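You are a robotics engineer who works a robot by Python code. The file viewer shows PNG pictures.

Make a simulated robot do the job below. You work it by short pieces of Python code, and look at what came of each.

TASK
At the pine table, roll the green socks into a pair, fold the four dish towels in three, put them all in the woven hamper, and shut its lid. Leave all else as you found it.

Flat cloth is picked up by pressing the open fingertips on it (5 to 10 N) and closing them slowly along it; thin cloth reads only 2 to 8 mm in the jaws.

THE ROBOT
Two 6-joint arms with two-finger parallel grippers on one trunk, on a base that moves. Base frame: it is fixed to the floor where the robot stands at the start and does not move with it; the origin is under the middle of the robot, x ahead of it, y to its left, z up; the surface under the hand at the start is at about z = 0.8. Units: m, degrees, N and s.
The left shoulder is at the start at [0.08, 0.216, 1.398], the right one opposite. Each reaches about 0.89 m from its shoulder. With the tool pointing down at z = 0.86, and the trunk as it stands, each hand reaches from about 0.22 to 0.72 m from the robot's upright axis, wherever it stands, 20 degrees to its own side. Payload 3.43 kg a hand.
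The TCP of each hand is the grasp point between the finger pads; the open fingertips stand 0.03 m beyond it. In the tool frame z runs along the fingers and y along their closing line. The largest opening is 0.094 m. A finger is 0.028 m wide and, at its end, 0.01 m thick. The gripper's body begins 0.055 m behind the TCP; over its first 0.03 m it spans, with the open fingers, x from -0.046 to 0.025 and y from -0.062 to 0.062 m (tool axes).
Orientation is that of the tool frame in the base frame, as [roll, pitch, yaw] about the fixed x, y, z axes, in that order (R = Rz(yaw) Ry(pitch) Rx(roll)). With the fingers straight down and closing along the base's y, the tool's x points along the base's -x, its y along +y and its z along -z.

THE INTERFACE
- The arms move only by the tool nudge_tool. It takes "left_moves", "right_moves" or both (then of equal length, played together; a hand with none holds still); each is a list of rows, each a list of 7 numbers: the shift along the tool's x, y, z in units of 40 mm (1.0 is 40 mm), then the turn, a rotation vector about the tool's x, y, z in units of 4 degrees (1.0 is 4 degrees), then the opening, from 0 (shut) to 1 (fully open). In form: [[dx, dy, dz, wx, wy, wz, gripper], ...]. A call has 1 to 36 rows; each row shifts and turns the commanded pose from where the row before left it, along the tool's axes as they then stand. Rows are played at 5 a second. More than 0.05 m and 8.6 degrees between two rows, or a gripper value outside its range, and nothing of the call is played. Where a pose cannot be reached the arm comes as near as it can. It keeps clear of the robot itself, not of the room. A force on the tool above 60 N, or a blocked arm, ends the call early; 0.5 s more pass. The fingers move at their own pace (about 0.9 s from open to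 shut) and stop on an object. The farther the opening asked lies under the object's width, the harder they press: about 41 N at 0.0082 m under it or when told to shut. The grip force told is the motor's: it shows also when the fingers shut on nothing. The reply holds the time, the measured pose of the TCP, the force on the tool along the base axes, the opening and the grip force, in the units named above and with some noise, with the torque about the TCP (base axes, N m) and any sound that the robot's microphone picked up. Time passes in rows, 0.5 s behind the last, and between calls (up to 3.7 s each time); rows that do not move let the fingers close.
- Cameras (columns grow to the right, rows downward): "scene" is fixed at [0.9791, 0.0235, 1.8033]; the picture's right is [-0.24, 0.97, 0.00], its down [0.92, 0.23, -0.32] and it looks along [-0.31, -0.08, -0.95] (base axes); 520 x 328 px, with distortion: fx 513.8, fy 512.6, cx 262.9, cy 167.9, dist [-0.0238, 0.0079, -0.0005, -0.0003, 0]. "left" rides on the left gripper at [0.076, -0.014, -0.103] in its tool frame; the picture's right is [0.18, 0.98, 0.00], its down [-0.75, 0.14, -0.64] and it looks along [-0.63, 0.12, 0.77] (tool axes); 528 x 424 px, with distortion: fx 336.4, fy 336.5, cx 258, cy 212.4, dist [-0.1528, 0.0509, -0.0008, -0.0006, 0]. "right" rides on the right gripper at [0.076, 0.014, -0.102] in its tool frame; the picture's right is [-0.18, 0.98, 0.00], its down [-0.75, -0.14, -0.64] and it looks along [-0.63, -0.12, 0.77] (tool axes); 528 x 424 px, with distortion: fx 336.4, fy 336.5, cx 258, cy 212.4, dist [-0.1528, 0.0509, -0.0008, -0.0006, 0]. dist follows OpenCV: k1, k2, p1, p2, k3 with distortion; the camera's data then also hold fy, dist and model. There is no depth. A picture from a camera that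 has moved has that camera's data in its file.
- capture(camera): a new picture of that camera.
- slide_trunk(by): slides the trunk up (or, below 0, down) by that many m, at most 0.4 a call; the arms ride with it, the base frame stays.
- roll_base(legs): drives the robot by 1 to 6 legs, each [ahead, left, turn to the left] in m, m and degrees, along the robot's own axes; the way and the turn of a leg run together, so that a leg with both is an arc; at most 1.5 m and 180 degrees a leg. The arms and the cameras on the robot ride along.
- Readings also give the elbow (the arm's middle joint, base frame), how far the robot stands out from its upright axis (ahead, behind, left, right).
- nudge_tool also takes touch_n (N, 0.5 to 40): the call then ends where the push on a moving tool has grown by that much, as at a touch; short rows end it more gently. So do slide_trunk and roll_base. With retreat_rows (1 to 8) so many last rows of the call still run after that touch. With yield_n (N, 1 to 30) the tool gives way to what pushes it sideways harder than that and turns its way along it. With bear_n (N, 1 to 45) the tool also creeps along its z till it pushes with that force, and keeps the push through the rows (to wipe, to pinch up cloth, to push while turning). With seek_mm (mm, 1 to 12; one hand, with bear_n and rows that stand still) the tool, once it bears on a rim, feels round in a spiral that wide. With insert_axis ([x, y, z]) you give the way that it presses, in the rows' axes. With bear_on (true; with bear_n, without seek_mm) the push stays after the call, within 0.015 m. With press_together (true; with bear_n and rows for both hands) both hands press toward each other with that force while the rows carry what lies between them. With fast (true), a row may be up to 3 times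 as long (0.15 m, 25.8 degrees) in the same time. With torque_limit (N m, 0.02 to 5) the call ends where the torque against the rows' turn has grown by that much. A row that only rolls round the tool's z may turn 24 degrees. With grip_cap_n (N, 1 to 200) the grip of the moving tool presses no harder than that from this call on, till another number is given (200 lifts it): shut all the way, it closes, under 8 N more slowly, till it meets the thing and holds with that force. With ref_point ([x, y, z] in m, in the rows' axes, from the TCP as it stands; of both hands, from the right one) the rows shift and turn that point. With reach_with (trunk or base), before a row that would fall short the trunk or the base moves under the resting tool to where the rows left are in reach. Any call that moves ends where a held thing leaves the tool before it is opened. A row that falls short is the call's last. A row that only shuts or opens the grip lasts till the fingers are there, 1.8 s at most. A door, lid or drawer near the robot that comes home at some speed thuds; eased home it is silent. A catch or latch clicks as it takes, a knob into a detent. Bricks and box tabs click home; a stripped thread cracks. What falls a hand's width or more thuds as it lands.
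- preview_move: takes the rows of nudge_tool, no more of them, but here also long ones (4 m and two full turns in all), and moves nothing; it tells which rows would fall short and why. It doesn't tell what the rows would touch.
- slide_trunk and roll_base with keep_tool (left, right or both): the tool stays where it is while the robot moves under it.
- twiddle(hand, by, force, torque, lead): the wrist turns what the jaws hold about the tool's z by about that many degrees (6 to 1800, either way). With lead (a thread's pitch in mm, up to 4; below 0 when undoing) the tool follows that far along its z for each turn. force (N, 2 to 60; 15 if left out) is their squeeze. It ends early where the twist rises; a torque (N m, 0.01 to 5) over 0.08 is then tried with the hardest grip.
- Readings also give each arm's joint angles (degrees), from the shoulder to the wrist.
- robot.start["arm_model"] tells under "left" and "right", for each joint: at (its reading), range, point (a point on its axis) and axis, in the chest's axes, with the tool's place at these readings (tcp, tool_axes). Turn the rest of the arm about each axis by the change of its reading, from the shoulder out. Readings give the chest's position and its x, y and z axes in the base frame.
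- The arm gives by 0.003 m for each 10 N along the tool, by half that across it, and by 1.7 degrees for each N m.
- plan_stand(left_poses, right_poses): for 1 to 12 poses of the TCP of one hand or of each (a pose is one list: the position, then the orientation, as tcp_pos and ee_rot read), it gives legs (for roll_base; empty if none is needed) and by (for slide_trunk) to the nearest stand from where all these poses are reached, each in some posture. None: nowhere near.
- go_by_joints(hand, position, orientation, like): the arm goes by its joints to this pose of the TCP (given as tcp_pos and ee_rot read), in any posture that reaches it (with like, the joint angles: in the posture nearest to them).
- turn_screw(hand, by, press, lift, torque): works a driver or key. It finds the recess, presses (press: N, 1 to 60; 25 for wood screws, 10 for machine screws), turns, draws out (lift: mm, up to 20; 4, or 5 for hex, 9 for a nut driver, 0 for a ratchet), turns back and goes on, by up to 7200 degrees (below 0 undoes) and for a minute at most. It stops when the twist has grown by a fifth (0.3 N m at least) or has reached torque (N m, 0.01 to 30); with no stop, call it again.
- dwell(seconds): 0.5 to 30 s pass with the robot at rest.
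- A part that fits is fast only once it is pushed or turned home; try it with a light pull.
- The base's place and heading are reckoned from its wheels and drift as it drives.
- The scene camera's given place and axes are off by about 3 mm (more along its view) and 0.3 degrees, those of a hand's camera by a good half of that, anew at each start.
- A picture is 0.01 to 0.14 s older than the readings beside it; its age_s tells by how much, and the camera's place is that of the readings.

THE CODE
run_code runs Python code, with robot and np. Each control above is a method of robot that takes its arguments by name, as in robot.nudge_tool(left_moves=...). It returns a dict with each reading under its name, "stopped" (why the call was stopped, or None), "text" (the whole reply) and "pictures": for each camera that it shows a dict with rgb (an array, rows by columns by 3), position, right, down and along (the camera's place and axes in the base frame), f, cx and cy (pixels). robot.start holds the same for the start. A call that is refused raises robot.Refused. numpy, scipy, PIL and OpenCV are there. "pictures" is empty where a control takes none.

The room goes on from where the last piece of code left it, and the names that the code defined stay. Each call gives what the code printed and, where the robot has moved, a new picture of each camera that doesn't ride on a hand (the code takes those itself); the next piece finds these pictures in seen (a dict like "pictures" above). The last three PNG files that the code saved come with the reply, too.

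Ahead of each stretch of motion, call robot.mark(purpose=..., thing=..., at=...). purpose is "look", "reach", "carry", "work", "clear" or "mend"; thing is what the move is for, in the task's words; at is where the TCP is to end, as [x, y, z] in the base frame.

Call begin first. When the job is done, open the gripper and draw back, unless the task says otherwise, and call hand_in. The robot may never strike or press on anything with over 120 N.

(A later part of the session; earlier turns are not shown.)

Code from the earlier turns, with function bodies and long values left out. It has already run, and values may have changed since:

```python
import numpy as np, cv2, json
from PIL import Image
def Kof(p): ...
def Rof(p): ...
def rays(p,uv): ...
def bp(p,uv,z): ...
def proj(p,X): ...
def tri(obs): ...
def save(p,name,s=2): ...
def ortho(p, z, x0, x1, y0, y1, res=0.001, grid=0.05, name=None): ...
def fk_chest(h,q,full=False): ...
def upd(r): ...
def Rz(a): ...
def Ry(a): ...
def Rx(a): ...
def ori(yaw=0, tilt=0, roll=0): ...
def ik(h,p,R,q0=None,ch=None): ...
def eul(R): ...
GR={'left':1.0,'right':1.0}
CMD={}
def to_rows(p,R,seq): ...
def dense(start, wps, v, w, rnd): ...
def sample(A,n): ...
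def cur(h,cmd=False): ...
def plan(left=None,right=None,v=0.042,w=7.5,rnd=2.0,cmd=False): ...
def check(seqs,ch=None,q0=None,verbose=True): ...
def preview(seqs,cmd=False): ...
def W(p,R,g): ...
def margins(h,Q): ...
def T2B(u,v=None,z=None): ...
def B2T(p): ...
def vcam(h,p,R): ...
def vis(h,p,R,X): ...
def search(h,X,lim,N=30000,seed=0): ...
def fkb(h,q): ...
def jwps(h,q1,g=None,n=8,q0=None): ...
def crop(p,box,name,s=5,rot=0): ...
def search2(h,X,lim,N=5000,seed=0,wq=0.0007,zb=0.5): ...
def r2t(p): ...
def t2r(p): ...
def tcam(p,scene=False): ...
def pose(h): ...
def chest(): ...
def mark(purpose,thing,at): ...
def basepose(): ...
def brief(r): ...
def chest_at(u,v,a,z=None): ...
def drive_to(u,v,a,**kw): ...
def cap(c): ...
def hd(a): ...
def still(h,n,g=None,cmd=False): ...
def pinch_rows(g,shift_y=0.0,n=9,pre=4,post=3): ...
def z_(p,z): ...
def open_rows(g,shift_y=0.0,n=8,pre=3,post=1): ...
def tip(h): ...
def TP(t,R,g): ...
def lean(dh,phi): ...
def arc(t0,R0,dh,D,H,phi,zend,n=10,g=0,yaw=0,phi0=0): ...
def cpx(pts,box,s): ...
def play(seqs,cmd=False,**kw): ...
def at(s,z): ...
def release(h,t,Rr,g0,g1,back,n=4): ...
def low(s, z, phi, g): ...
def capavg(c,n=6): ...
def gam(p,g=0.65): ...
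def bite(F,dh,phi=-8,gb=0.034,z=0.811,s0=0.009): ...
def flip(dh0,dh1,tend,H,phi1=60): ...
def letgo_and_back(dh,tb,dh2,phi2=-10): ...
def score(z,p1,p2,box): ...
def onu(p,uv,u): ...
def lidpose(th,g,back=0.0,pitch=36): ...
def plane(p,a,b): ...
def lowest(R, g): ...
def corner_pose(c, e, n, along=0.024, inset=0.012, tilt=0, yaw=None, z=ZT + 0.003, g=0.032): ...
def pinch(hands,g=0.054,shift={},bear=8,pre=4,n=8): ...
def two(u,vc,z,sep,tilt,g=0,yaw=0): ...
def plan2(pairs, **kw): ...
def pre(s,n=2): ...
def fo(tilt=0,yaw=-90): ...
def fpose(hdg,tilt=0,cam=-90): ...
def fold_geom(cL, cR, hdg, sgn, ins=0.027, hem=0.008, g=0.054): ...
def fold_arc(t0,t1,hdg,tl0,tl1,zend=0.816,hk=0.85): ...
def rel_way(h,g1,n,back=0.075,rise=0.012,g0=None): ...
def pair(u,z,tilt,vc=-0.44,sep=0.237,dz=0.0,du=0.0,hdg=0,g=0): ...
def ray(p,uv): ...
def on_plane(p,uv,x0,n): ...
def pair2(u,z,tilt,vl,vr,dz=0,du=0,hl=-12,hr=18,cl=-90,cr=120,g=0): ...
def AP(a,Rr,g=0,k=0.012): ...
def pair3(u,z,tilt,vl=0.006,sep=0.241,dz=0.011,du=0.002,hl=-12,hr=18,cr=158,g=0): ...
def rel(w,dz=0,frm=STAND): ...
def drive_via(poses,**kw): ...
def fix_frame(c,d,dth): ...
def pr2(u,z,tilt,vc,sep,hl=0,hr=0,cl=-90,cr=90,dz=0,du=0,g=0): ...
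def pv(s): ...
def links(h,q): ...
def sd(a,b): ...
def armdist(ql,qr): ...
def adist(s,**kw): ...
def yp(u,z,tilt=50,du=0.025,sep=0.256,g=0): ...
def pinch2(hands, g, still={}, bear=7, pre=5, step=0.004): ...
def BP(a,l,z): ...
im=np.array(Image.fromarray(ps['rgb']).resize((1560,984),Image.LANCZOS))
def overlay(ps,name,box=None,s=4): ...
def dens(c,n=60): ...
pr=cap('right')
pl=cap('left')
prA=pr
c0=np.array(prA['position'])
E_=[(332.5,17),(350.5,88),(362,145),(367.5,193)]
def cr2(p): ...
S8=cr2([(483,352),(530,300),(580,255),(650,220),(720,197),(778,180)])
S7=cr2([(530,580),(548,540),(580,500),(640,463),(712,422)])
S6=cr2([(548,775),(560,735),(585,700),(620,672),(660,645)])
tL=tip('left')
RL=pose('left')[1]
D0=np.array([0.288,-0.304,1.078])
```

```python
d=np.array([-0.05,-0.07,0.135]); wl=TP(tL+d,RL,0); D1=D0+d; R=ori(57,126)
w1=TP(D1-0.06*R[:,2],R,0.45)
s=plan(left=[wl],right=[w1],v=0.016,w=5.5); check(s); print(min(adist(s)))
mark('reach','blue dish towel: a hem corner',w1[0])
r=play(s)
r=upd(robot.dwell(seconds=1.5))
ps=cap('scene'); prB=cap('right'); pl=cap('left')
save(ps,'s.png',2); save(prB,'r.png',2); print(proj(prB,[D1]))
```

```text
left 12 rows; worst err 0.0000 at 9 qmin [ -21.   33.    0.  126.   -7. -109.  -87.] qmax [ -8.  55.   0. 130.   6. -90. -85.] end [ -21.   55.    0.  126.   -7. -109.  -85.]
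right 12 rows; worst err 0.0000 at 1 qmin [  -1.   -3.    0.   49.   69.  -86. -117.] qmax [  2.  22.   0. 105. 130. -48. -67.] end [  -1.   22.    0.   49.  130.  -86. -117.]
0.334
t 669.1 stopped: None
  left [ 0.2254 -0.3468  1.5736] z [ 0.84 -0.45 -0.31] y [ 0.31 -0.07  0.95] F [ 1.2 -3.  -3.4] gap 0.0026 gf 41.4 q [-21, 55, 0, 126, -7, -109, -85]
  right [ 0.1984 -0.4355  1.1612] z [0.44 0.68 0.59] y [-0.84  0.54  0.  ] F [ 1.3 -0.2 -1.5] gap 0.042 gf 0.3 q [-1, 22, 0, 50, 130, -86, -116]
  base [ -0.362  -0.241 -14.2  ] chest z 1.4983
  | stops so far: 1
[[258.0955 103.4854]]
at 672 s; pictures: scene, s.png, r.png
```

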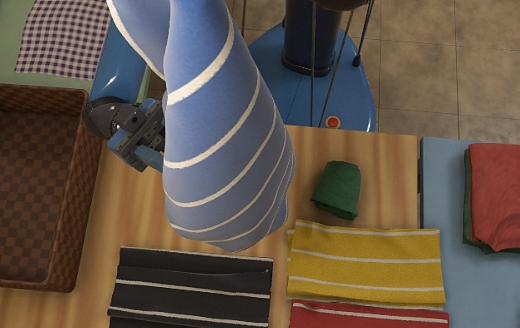

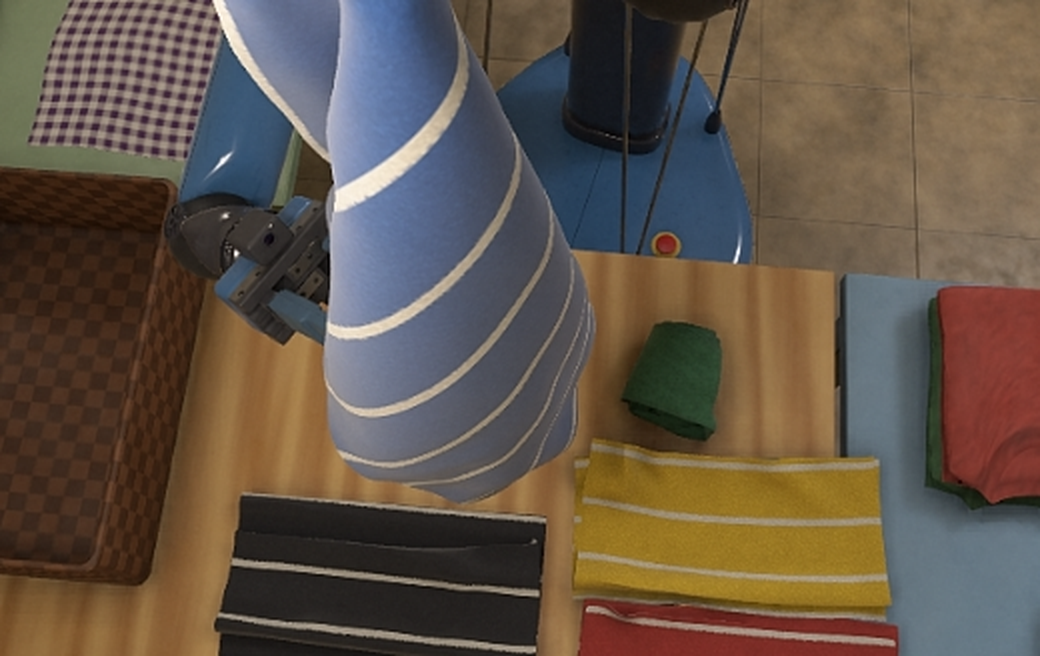

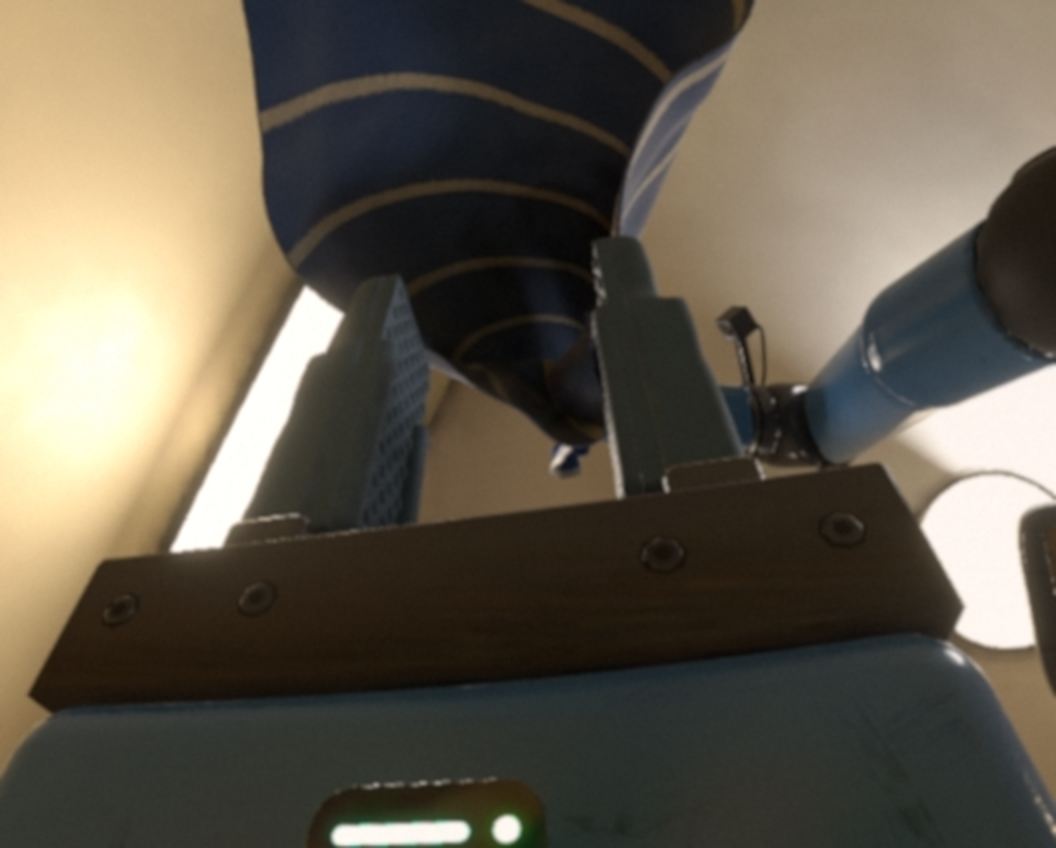

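```python
prB=cap('right'); crop(prB,(270,0,400,140),'r.png',7)
pA=dict(prA); pA['position']=np.array(prA['position'])+d
for z in (0.24,0.27,0.30,0.33):
    a=ray(pA,(330,4)); X=pA['position']+a*z/np.linalg.norm(a[:2]); a=ray(pA,(350.5,88)); Y=pA['position']+a*z/np.linalg.norm(a[:2]); print(z,X.round(3),proj(prB,[X]).round(0),proj(prB,[Y]).round(0))
```

```text
0.24 [ 0.191 -0.411  1.213] [[305. 189.]] [[318. 207.]]
0.27 [ 0.214 -0.392  1.213] [[282. 144.]] [[301. 173.]]
0.3 [ 0.237 -0.373  1.213] [[260. 103.]] [[285. 144.]]
0.33 [ 0.26  -0.354  1.213] [[240.  67.]] [[272. 118.]]
at 672 s; pictures: r.png
```

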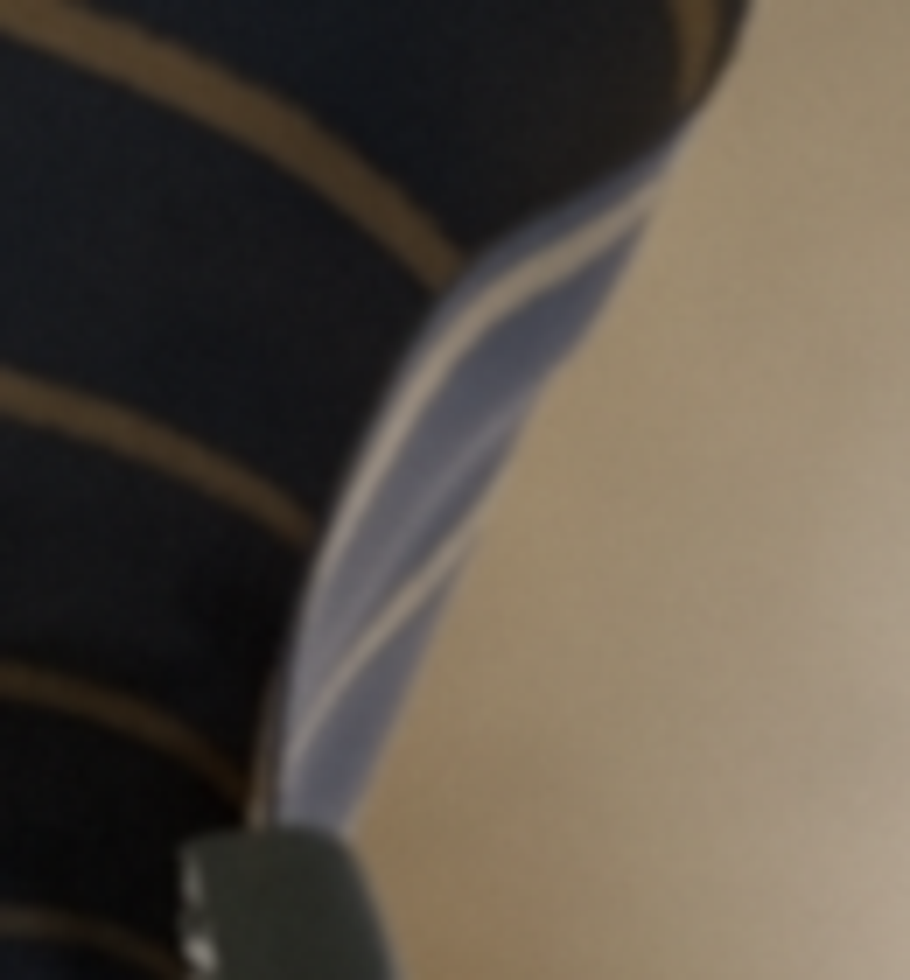

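```python
pl=cap('left'); save(pl,'l.png',2); ps=cap('scene')
for q,z in [((309,112),1.213),((315,80),1.212),((335,38),1.205),((367,20),1.19),((376,0),1.18)]:
    X=bp(prB,[q],z)[0]; print(q,X.round(3),proj(ps,[X]).round(0))
print(tip('right'),prB['position'])
im=gam(prB['rgb'],0.6) if 'gam' in globals() else prB['rgb']
Image.fromarray(im).crop((180,0,420,260)).resize((960,1040),Image.LANCZOS).save('r.png')
```

```text
(309, 112) [ 0.208 -0.368  1.213] [[220. 142.]]
(315, 80) [ 0.213 -0.347  1.212] [[237. 147.]]
(335, 38) [ 0.212 -0.32   1.205] [[259. 150.]]
(367, 20) [ 0.196 -0.315  1.19 ] [[264. 143.]]
(376, 0) [ 0.194 -0.31   1.18 ] [[268. 145.]]
[ 0.2115 -0.4152  1.1786] [ 0.1654 -0.4597  1.0388]
Traceback (most recent call last):
  File "code251", line 5, in <module>
    im=gam(prB['rgb'],0.6) if 'gam' in globals() else prB['rgb']
       ~~~^^^^^^^^^^^^^^^^
  File "code45", line 9, in gam
    q=dict(p); q['rgb']=(255*(p['rgb']/255.)**g).astype(np.uint8); return q
ValueError: dictionary update sequence element #0 has length 528; 2 is required
at 672 s; pictures: l.png
```

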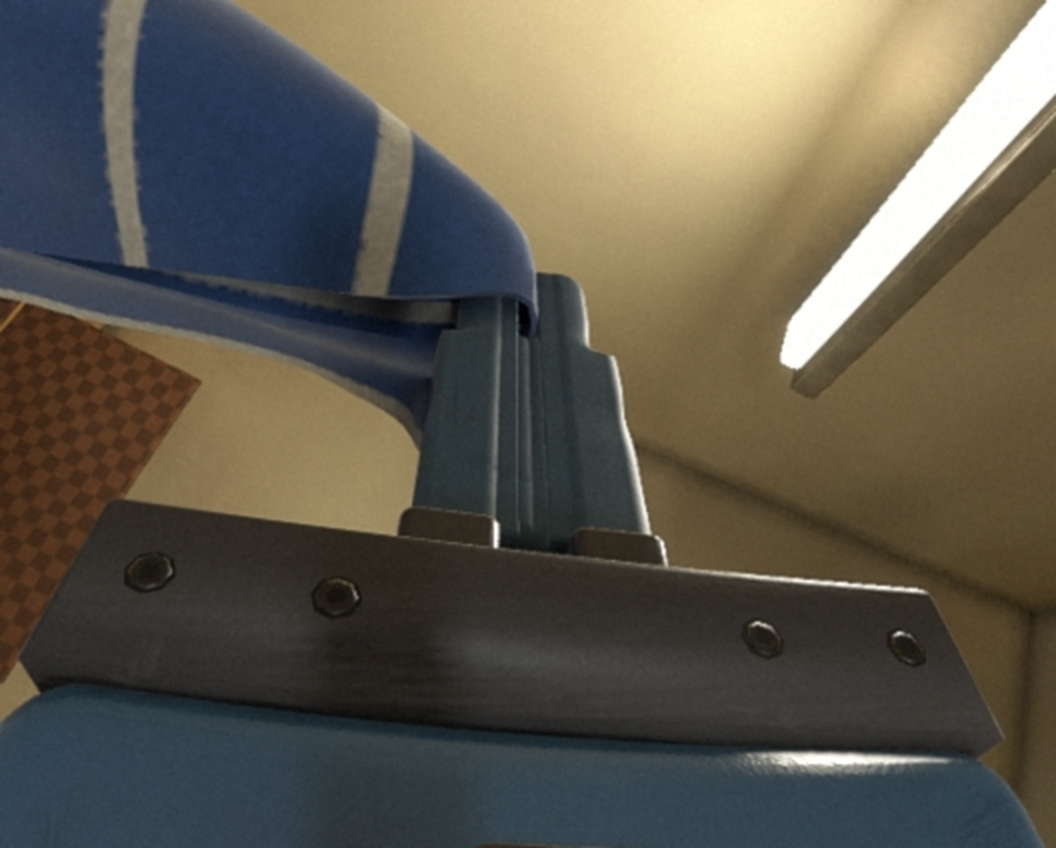

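```python
D1=np.array([0.196,-0.406,1.213]); R=ori(68,124)
w1=TP(D1-0.04*R[:,2],R,0.45)
s=plan(right=[w1],v=0.012,w=4,rnd=1); check(s)
mark('reach','blue dish towel: a hem corner',w1[0])
r=play(s)
prC=cap('right'); save(gam(prC,0.7),'r.png',2); print(proj(prC,[D1]))
```

```text
right 5 rows; worst err 0.0000 at 4 qmin [  -1.   22.    0.   50.  124.  -95. -115.] qmax [   4.   23.    0.   51.  129.  -87. -105.] end [   4.   23.    0.   51.  124.  -95. -105.]
t 673.0 stopped: None
  left [ 0.2253 -0.3473  1.574 ] z [ 0.84 -0.45 -0.31] y [ 0.31 -0.07  0.95] F [ 0.9 -3.5 -3.3] gap 0.0026 gf 40.3 q [-21, 55, 0, 126, -7, -109, -85]
  right [ 0.1743 -0.4597  1.1731] z [0.31 0.77 0.56] y [-0.93  0.37 -0.  ] F [ 0.9 -0.8  0.7] gap 0.042 gf 0.0 q [4, 23, 0, 51, 124, -96, -105]
  base [ -0.362  -0.241 -14.2  ] chest z 1.4983
  | stops so far: 1
[[258.2533 119.9934]]
at 673 s; pictures: scene, r.png
```

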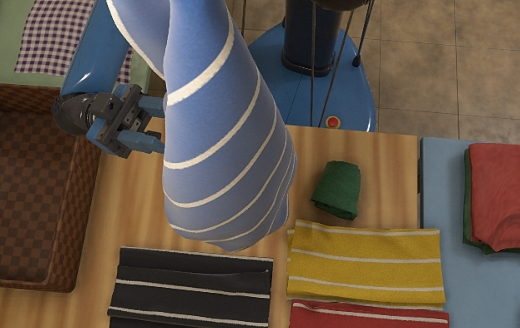

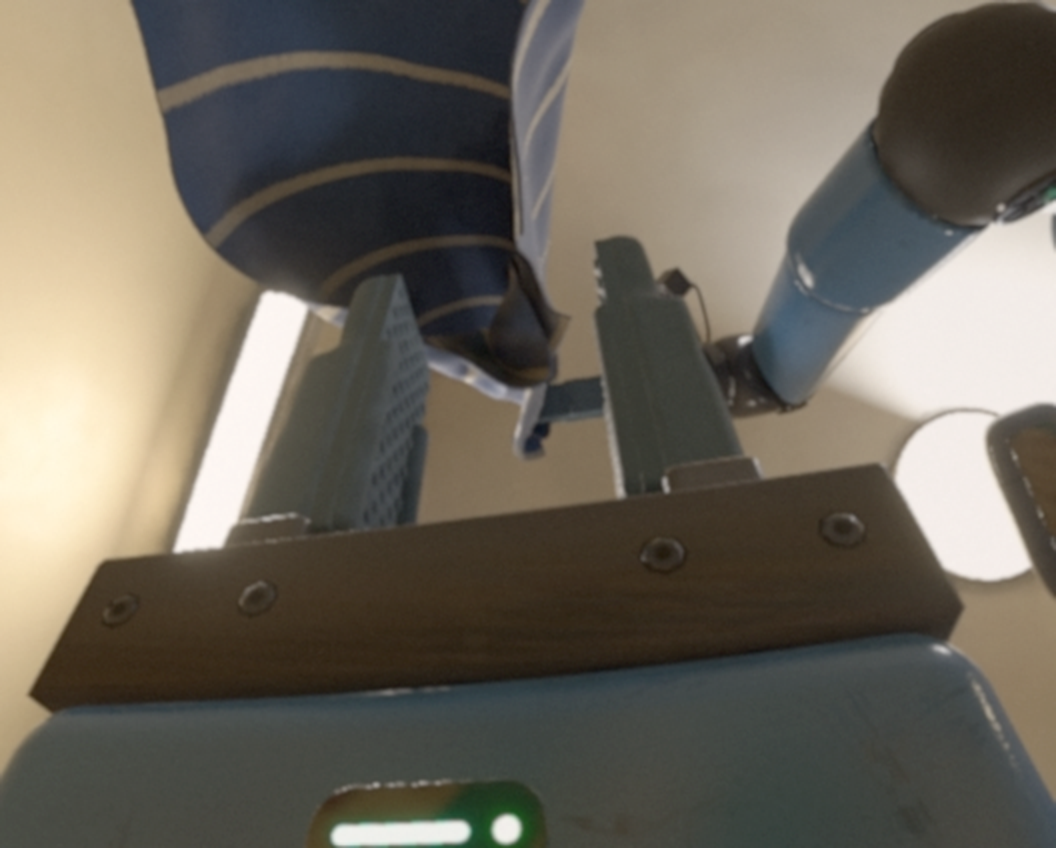

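```python
prC=capavg('right'); crop(gam(prC,0.7),(220,0,320,200),'r.png',6)
for q in [(260,117),(257,110),(256,60),(258,40),(262,12)]:
    print(q,tri([(pA,(330,4)),(prC,q)]))
print(tri([(prB,(315,80)),(prC,(257,35))]),tri([(prB,(311,108)),(prC,(263,68))]))
```

```text
(260, 117) (array([ 0.1963, -0.4052,  1.213 ]), [0.0013102932931117457, 0.0013102932931117156])
(257, 110) (array([ 0.1994, -0.4018,  1.2128]), [0.0019334046412081024, 0.001933404641207879])
(256, 60) (array([ 0.2124, -0.3802,  1.2096]), [0.011039091883194203, 0.011039091883194125])
(258, 40) (array([ 0.2158, -0.3726,  1.2073]), [0.015327426646936992, 0.01532742664693686])
(262, 12) (array([ 0.2191, -0.3634,  1.2034]), [0.021615824448902508, 0.021615824448902414])
(array([ 0.2138, -0.346 ,  1.2145]), [0.0002758855372200146, 0.00027588553722004386]) (array([ 0.215 , -0.3474,  1.2452]), [0.0007303515739258401, 0.0007303515739258208])
at 673 s; pictures: r.png
```

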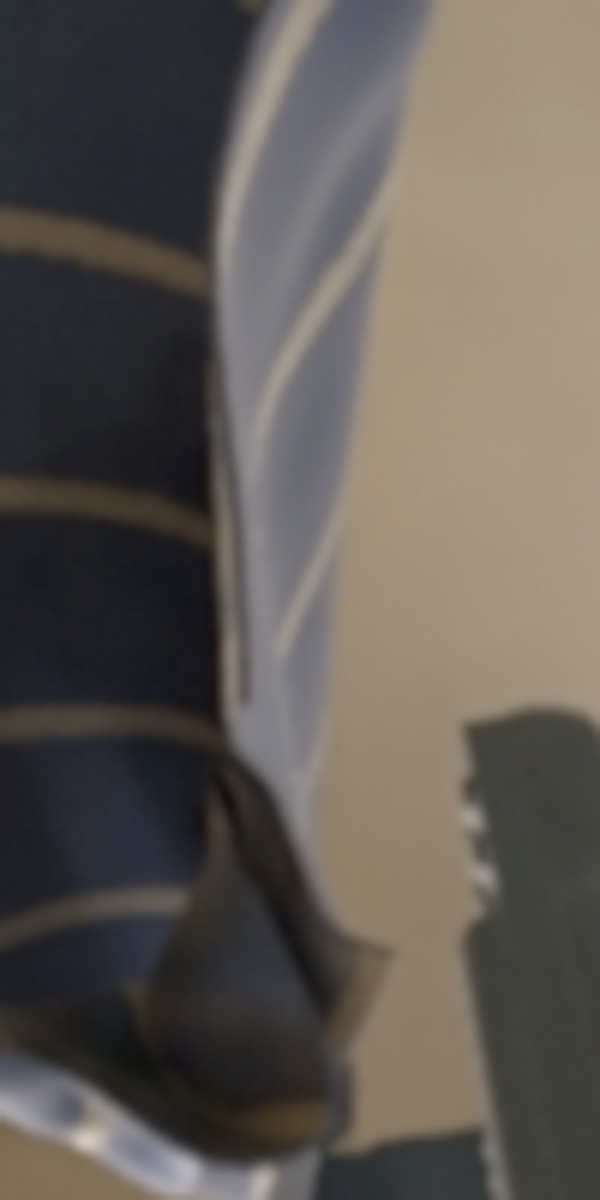

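```python
D1=np.array([0.1962,-0.4053,1.213]); R=ori(70,126)
w2=TP(D1+0.032*R[:,2],R,0.34)
s=plan(right=[w2],v=0.013,w=4,rnd=1); check(s)
mark('reach','blue dish towel: a hem corner',w2[0])
r=play(s)
pr=cap('right'); save(gam(pr,0.7),'r.png',2)
```

```text
right 7 rows; worst err 0.0000 at 6 qmin [  -4.   23.    0.   51.  124.  -95. -105.] qmax [   3.   24.    0.   57.  127.  -88. -103.] end [  -4.   24.    0.   57.  127.  -88. -103.]
t 674.7 stopped: None
  left [ 0.2251 -0.347   1.5741] z [ 0.84 -0.45 -0.31] y [ 0.31 -0.07  0.95] F [ 0.9 -3.6 -2.9] gap 0.0026 gf 40.8 q [-21, 55, 0, 126, -7, -109, -85]
  right [ 0.1966 -0.4032  1.2143] z [0.28 0.76 0.58] y [-0.94  0.34  0.  ] F [-1.1 -2.3  0.3] gap 0.0331 gf 0.0 q [-4, 24, 0, 57, 127, -88, -103]
  base [ -0.362  -0.241 -14.2  ] chest z 1.4983
  | stops so far: 1
at 675 s; pictures: scene, r.png
```

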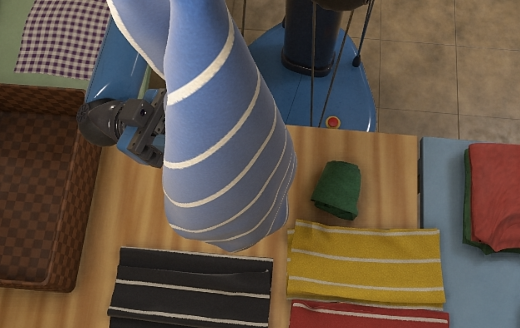

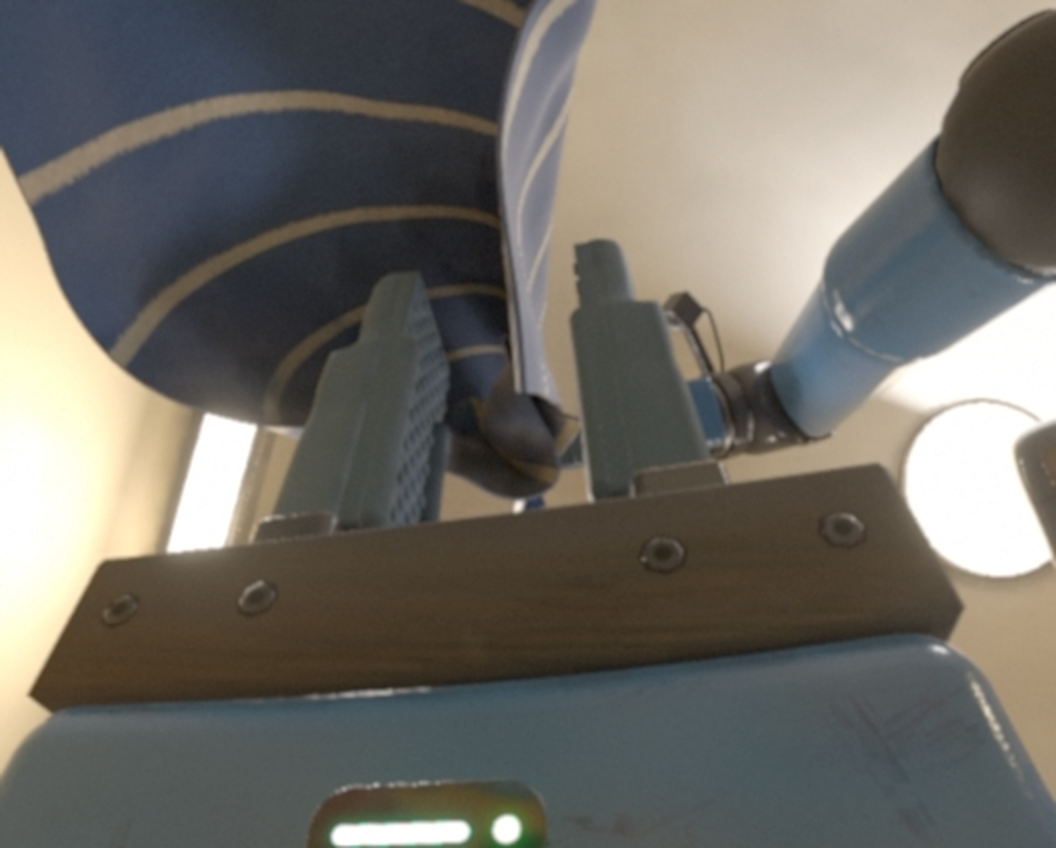

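```python
rows=[[0,0.001/0.04,0,0,0,0,0.2],[0,0.001/0.04,0,0,0,0,0.08]]+[[0,0,0,0,0,0,0]]*3
r=upd(robot.nudge_tool(right_moves=rows)); GR['right']=0; CMD.clear(); brief(r)
ws=[(TP([0.33,-0.355,1.50],fpose(-25,66,-85),0),TP([0.21,-0.42,1.30],fpose(55,105,-35),0)),
    (TP([0.44,-0.37,1.25],fpose(-22,50,-85),0),TP([0.24,-0.45,1.41],fpose(22,75,-82),0))]
s=plan2(ws,v=0.022,w=7,rnd=2); o=check(s); print(adist(s)); print(pv(s))
print([round(float(np.linalg.norm((a[0]+0.02*a[1][:,2])-(b[0]+0.025*b[1][:,2]))),3) for a,b in zip(s['left'],s['right'])])
```

```text
t 676.4 stopped: None
  left [ 0.2251 -0.3472  1.5741] z [ 0.84 -0.45 -0.31] y [ 0.31 -0.07  0.95] F [ 0.9 -3.6 -3. ] gap 0.0026 gf 40.9 q [-21, 55, 0, 126, -7, -109, -85]
  right [ 0.1943 -0.4031  1.2143] z [0.28 0.76 0.58] y [-0.94  0.34  0.  ] F [-0.1 -1.   1.7] gap 0.002 gf 40.8 q [-4, 23, 0, 58, 127, -88, -102]
  base [ -0.362  -0.241 -14.2  ] chest z 1.4983
  | stops so far: 1
left 20 rows; worst err 0.0000 at 17 qmin [ -21.   43.    0.   79.   -7. -108.  -85.] qmax [-12.  54.   0. 126.  -3. -73. -81.] end [-12.  44.   0.  79.  -3. -73. -81.]
right 20 rows; worst err 0.0000 at 5 qmin [  -4.   13.    0.   60.   31.  -86. -100.] qmax [  3.  29.   0. 126. 126. -58.  69.] end [ -4.  29.   0. 126.  31. -84.  69.]
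[0.289, 0.288, 0.29, 0.293, 0.297, 0.299, 0.297, 0.284, 0.267, 0.251, 0.239, 0.229, 0.221, 0.214, 0.209, 0.206, 0.204, 0.203, 0.206, 0.207]
every row is in reach
[0.337, 0.321, 0.301, 0.282, 0.266, 0.251, 0.235, 0.216, 0.2, 0.187, 0.178, 0.174, 0.175, 0.181, 0.192, 0.206, 0.224, 0.244, 0.259, 0.265]
at 676 s; pictures: scene
```

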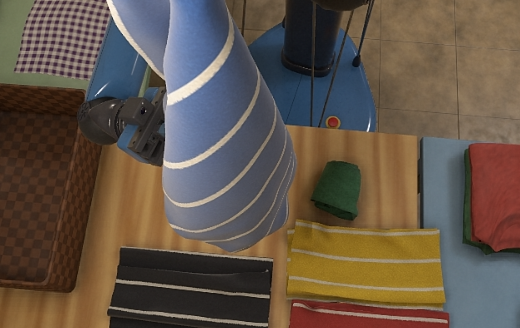

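```python
mark('work','blue dish towel: hang it by the hem corner',ws[-1][1][0])
r=play(s)
ps=cap('scene'); pr=cap('right'); pl=cap('left')
save(ps,'s.png',2); save(pl,'l.png',1); save(pr,'r.png',1)
```

```text
t 680.8 stopped: None
  left [ 0.4185 -0.3605  1.2689] z [ 0.71 -0.29 -0.64] y [ 0.62 -0.16  0.76] F [ 1.  -3.2 -0.1] gap 0.0026 gf 41.3 q [-12, 43, 0, 80, -3, -73, -81]
  right [ 0.2121 -0.4615  1.4176] z [ 0.9   0.36 -0.25] y [0.18 0.22 0.96] F [ 1.4 -0.2 -2.1] gap 0.002 gf 40.8 q [-4, 28, 0, 127, 31, -83, 69]
  base [ -0.362  -0.241 -14.2  ] chest z 1.4983
  | stops so far: 1
at 682 s; pictures: scene, s.png, l.png, r.png
```

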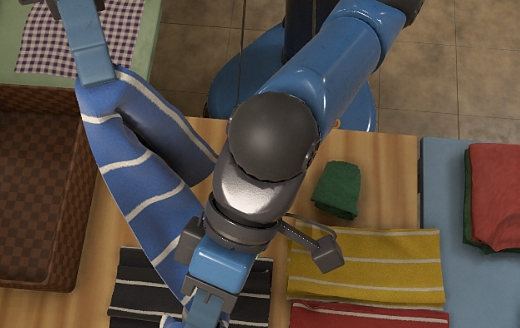

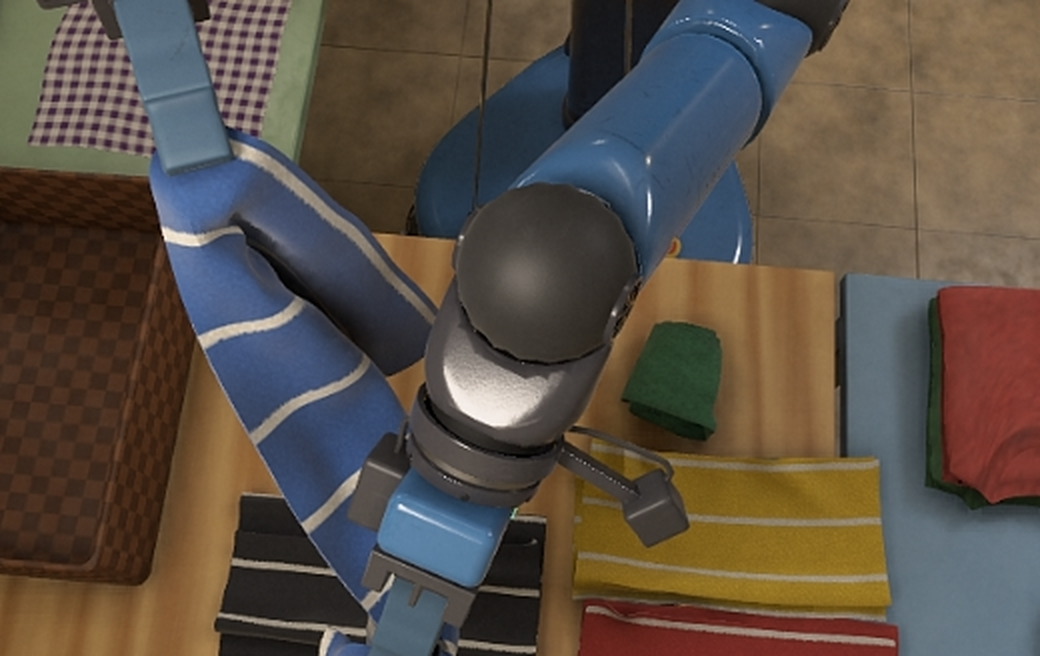

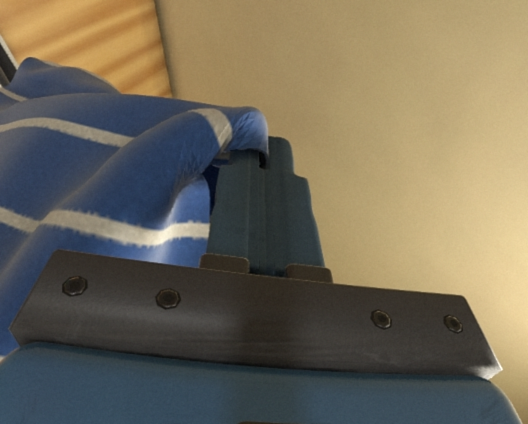

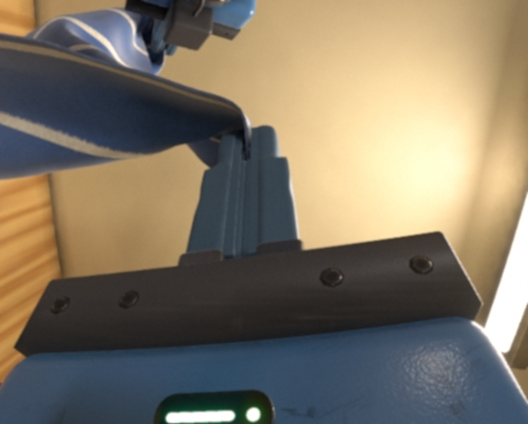

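```python
t=tip('left'); R0=pose('left')[1]; R1=fpose(-22,35,-85)
a=[TP(t,R0,0.2),TP(t,R0,0.4),TP(t,fpose(-22,45,-85),0.45)]
w=[TP(t+[-0.01,0.02,0.035],R1,0.45),TP([0.37,-0.24,1.27],fpose(-32,50,-60),0.45),TP([0.235,-0.265,1.17],ori(-42,78),0.45)]
a+=list(sample(dense(a[-1],w,0.026,7,1.5),20))
s={'left':a}; check(s); print(min(adist(s)))
mark('clear','blue dish towel',w[-1][0])
r=play(s)
r=upd(robot.dwell(seconds=1.5))
ps=cap('scene'); pr=cap('right'); pl=cap('left')
save(ps,'s.png',2); save(pl,'l.png',2); save(pr,'r.png',1)
```

```text
left 23 rows; worst err 0.0000 at 2 qmin [-12.  -7.   0.  75.  -3. -93. -82.] qmax [  5.  52.   0. 119.  45. -46. -42.] end [  3.  -7.   0. 119.  45. -46. -42.]
0.209
t 688.8 stopped: None
  left [ 0.2124 -0.2462  1.1769] z [ 0.73 -0.65 -0.21] y [ 0.67  0.75 -0.  ] F [ 2.2 -2.1 -1.7] gap 0.042 gf 0.1 q [3, -7, 0, 119, 44, -46, -41]
  right [ 0.2119 -0.4615  1.4174] z [ 0.9   0.36 -0.25] y [0.18 0.22 0.96] F [ 0.6  2.3 -1.8] gap 0.002 gf 41.2 q [-4, 28, 0, 127, 31, -83, 69]
  base [ -0.362  -0.241 -14.2  ] chest z 1.4983
  | stops so far: 1
at 692 s; pictures: scene, s.png, l.png, r.png
```

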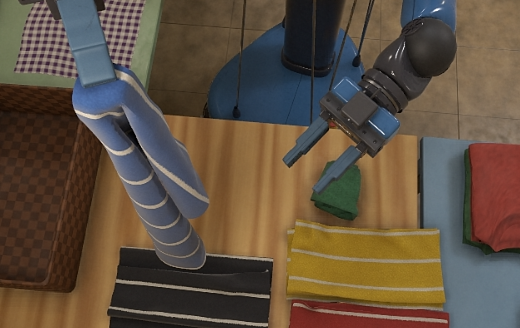

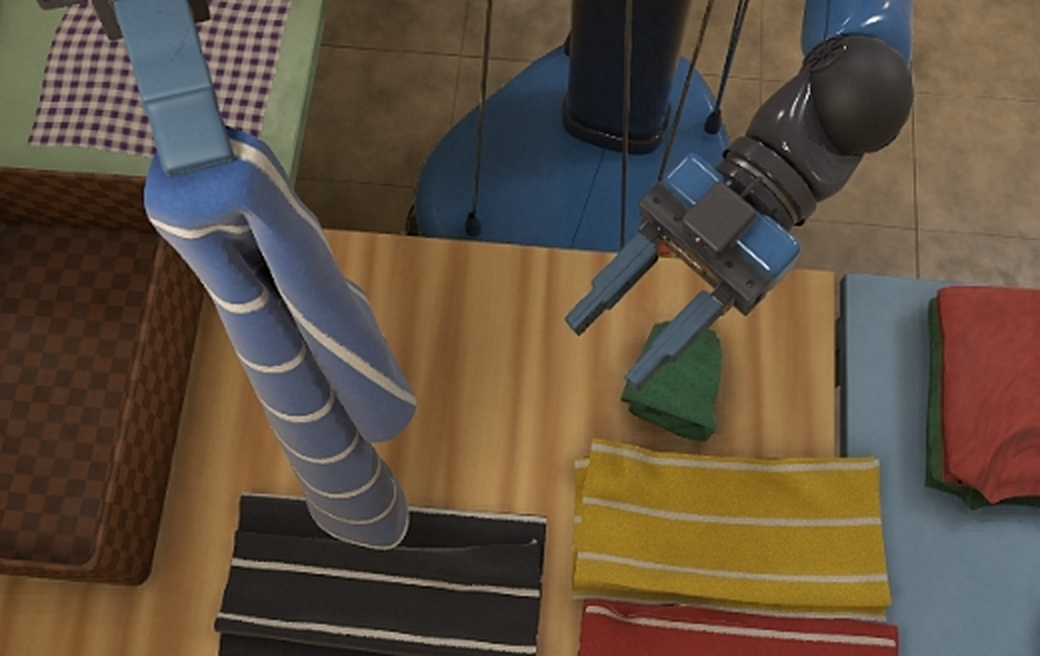

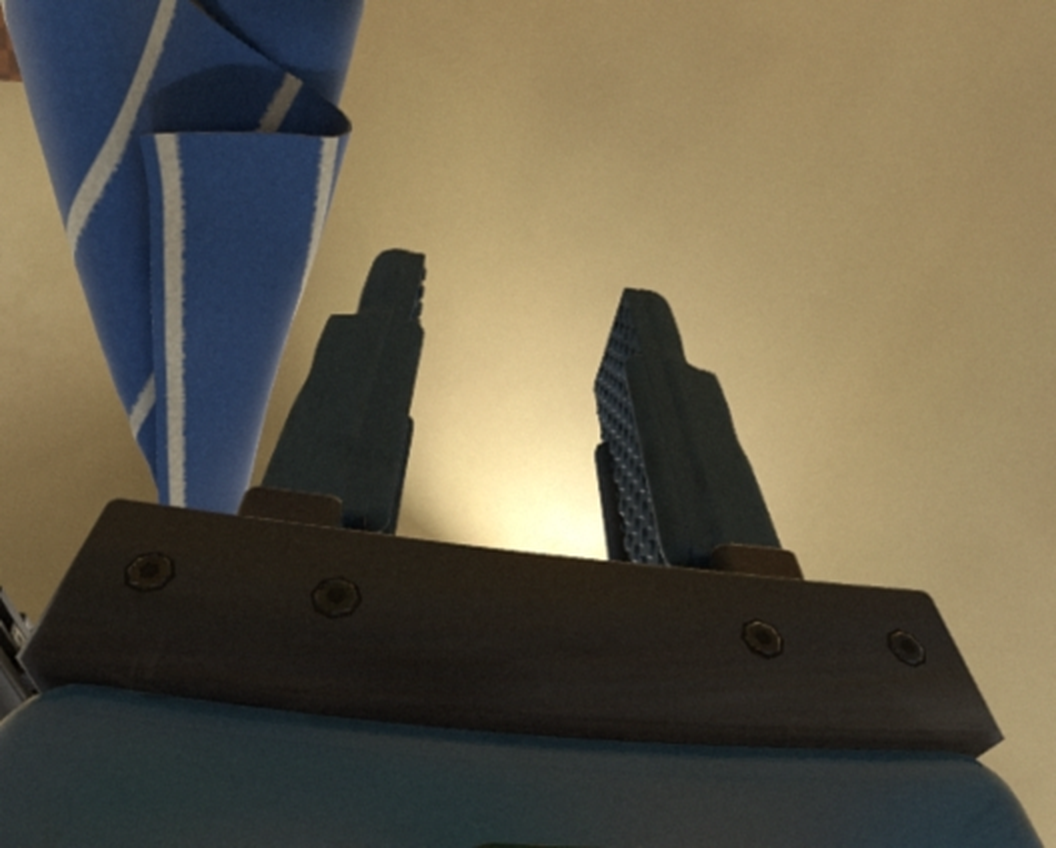

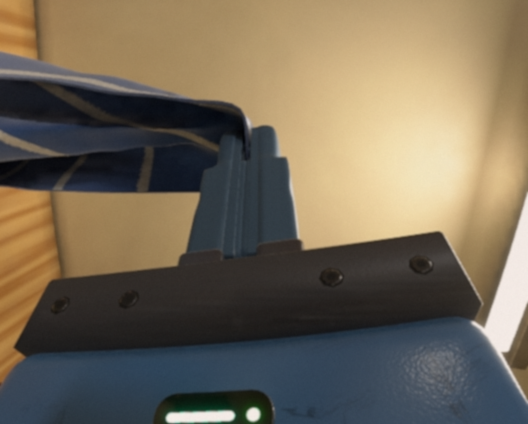

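```python
ps=cap('scene'); pl=cap('left'); crop(ps,(120,110,230,240),'s.png',7); crop(pl,(30,0,200,150),'l.png',5)
Y=tri([(pl,(165,68.5)),(ps,(206.5,203))]); print(Y)
for z in np.arange(1.13,1.16,0.003):
    X=bp(pl,[(70,67)],z)[0]; print(round(z,3),X.round(3),round(np.linalg.norm(X-Y[0]),3),round(np.linalg.norm(X-tip('right')),3),proj(ps,[X]).round(0))
```

```text
(array([ 0.2706, -0.3847,  1.1515]), [0.0013776130097090922, 0.001377613009709142])
1.13 [ 0.131 -0.216  1.13 ] 0.22 0.381 [[337. 122.]]
1.133 [ 0.141 -0.238  1.133] 0.197 0.363 [[321. 126.]]
1.136 [ 0.15  -0.26   1.136] 0.174 0.345 [[306. 130.]]
1.139 [ 0.159 -0.282  1.139] 0.152 0.329 [[290. 134.]]
1.142 [ 0.168 -0.304  1.142] 0.131 0.314 [[274. 138.]]
1.145 [ 0.177 -0.326  1.145] 0.111 0.299 [[257. 142.]]
1.148 [ 0.186 -0.348  1.148] 0.092 0.286 [[241. 146.]]
1.151 [ 0.196 -0.369  1.151] 0.077 0.275 [[224. 150.]]
1.154 [ 0.205 -0.391  1.154] 0.066 0.265 [[207. 154.]]
1.157 [ 0.214 -0.413  1.157] 0.064 0.257 [[190. 158.]]
1.16 [ 0.223 -0.435  1.16 ] 0.07 0.251 [[172. 163.]]
at 696 s; pictures: s.png, l.png
```

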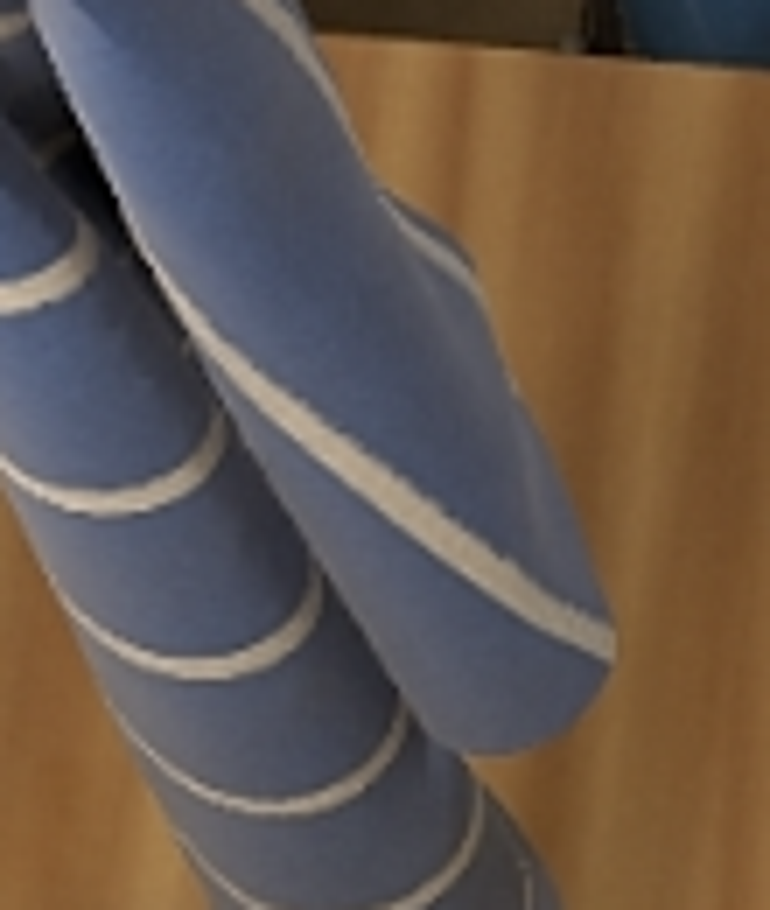

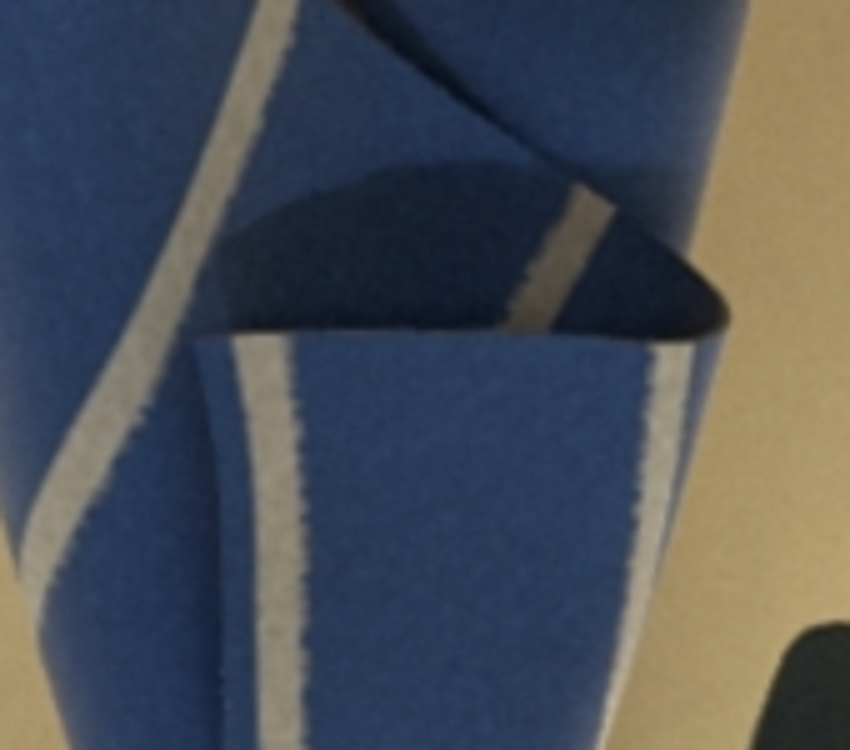

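```python
tR=tip('right'); C0=np.array([0.216,-0.418,1.158]); T=np.array([0.33,-0.385,1.41]); H=-30
cc=T+Rz(H-22)@(C0-tR); h=-12; R=ori(h,82)
wr=TP(T,fpose(H,72,-108),0); w1=TP(cc-0.065*hd(h)+[0,0,0.012],R,0.45)
s=plan2([(TP([0.235,-0.29,1.17],ori(-28,80),0.45),TP([0.30,-0.41,1.41],fpose(-5,74,-95),0)),(w1,wr)],v=0.018,w=5.5); check(s); print(adist(s),cc)
mark('reach','blue dish towel: second hem corner',w1[0])
r=play(s)
r=upd(robot.dwell(seconds=1.5))
ps=cap('scene'); plA=cap('left'); pr=cap('right')
save(ps,'s.png',2); save(plA,'l.png',2); save(pr,'r.png',1); print(proj(plA,[cc]))
```

```text
left 14 rows; worst err 0.0000 at 7 qmin [-25.  -9.   0. 106. -48. -45. -40.] qmax [  2.   3.   0. 120.  42. -30.  46.] end [-25.   3.   0. 106. -48. -38.  46.]
right 14 rows; worst err 0.0000 at 11 qmin [-37.  28.   0.  95. -50. -82.  70.] qmax [ -6.  44.   0. 127.  28. -77. 139.] end [-37.  44.   0.  95. -50. -82. 139.]
[0.356, 0.344, 0.333, 0.322, 0.312, 0.29, 0.266, 0.241, 0.217, 0.194, 0.175, 0.161, 0.152, 0.15] [ 0.3417 -0.3469  1.1581]
t 699.3 stopped: None
  left [ 0.2494 -0.3271  1.1744] z [ 0.97 -0.21 -0.14] y [0.21 0.98 0.  ] F [ 0.3 -2.3 -1.8] gap 0.042 gf 0.0 q [-25, 2, 0, 106, -48, -38, 45]
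  right [ 0.3048 -0.3701  1.4201] z [ 0.82 -0.47 -0.31] y [ 0.1  -0.42  0.9 ] F [ 0.8 -2.8 -2.8] gap 0.002 gf 40.4 q [-37, 45, 0, 95, -49, -82, 139]
  base [ -0.362  -0.241 -14.2  ] chest z 1.4983
  | stops so far: 1
[[258.4267  95.6782]]
at 701 s; pictures: scene, s.png, l.png, r.png
```

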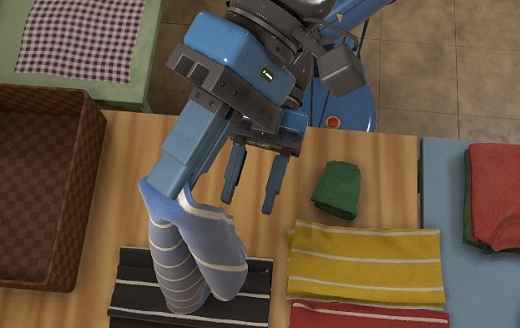

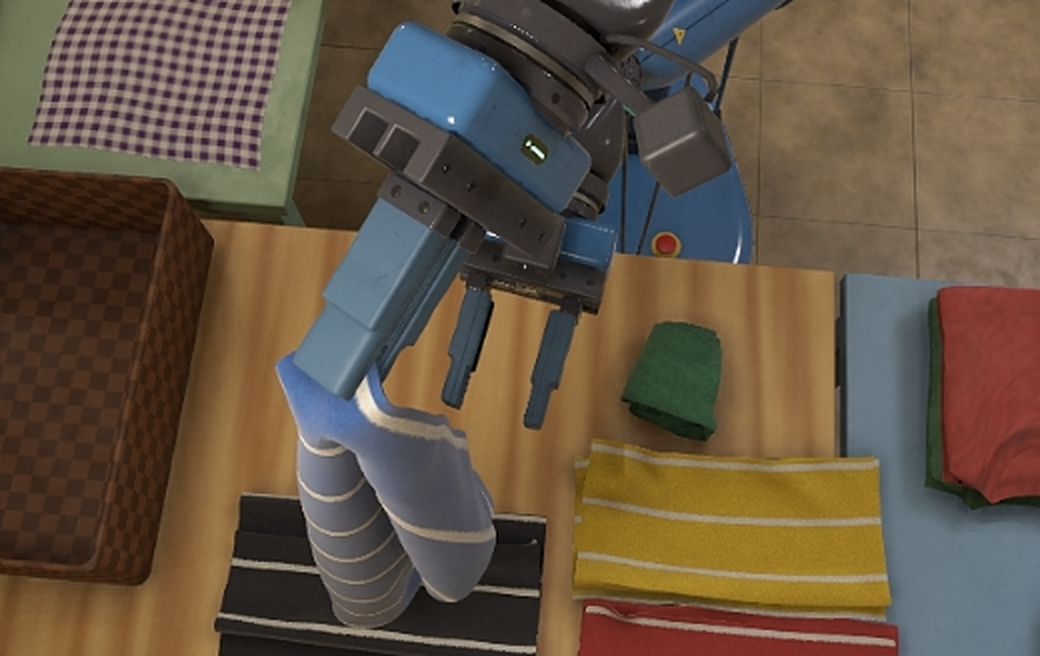

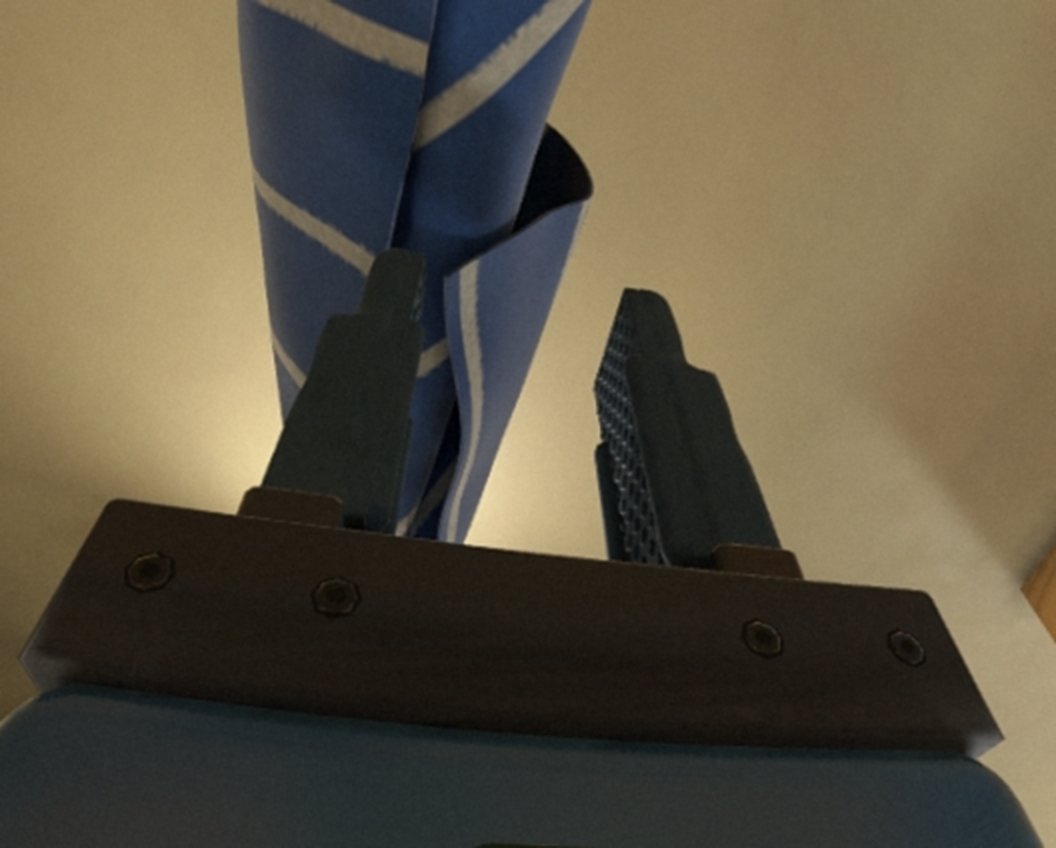

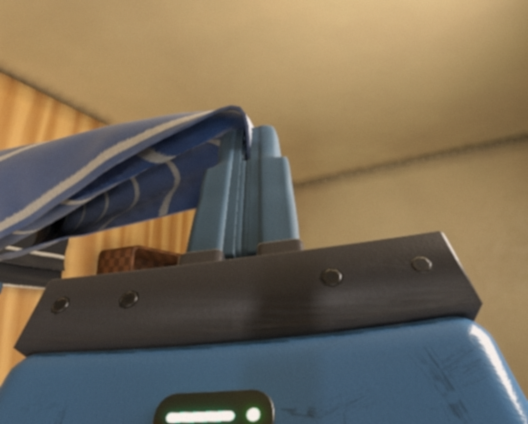

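```python
ps=cap('scene'); plA=cap('left'); crop(ps,(190,190,280,310),'s.png',8); crop(plA,(180,40,320,230),'l.png',5)
Y=tri([(plA,(293,100)),(ps,(246.5,267))]); print(Y)
for z in np.arange(1.16,1.20,0.004):
    X=bp(plA,[(222,139)],z)[0]; print(round(z,3),X.round(3),round(np.linalg.norm(X-Y[0]),3),round(np.linalg.norm(X-tip('right')),3),proj(ps,[X]).round(0))
print(tip('left'))
```

```text
(array([ 0.3508, -0.3248,  1.1578]), [0.0015190350551484183, 0.0015190350551484183])
1.16 [ 0.26  -0.346  1.16 ] 0.093 0.262 [[236. 195.]]
1.164 [ 0.271 -0.349  1.164] 0.083 0.256 [[233. 202.]]
1.168 [ 0.282 -0.351  1.168] 0.075 0.249 [[230. 209.]]
1.172 [ 0.292 -0.354  1.172] 0.067 0.243 [[227. 217.]]
1.176 [ 0.303 -0.356  1.176] 0.06 0.237 [[223. 224.]]
1.18 [ 0.313 -0.359  1.18 ] 0.055 0.232 [[220. 231.]]
1.184 [ 0.324 -0.361  1.184] 0.052 0.227 [[217. 239.]]
1.188 [ 0.335 -0.364  1.188] 0.052 0.223 [[214. 247.]]
1.192 [ 0.345 -0.366  1.192] 0.054 0.219 [[210. 255.]]
1.196 [ 0.356 -0.369  1.196] 0.058 0.216 [[207. 263.]]
1.2 [ 0.366 -0.371  1.2  ] 0.065 0.214 [[203. 272.]]
[ 0.2785 -0.3333  1.1702]
at 701 s; pictures: s.png, l.png
```

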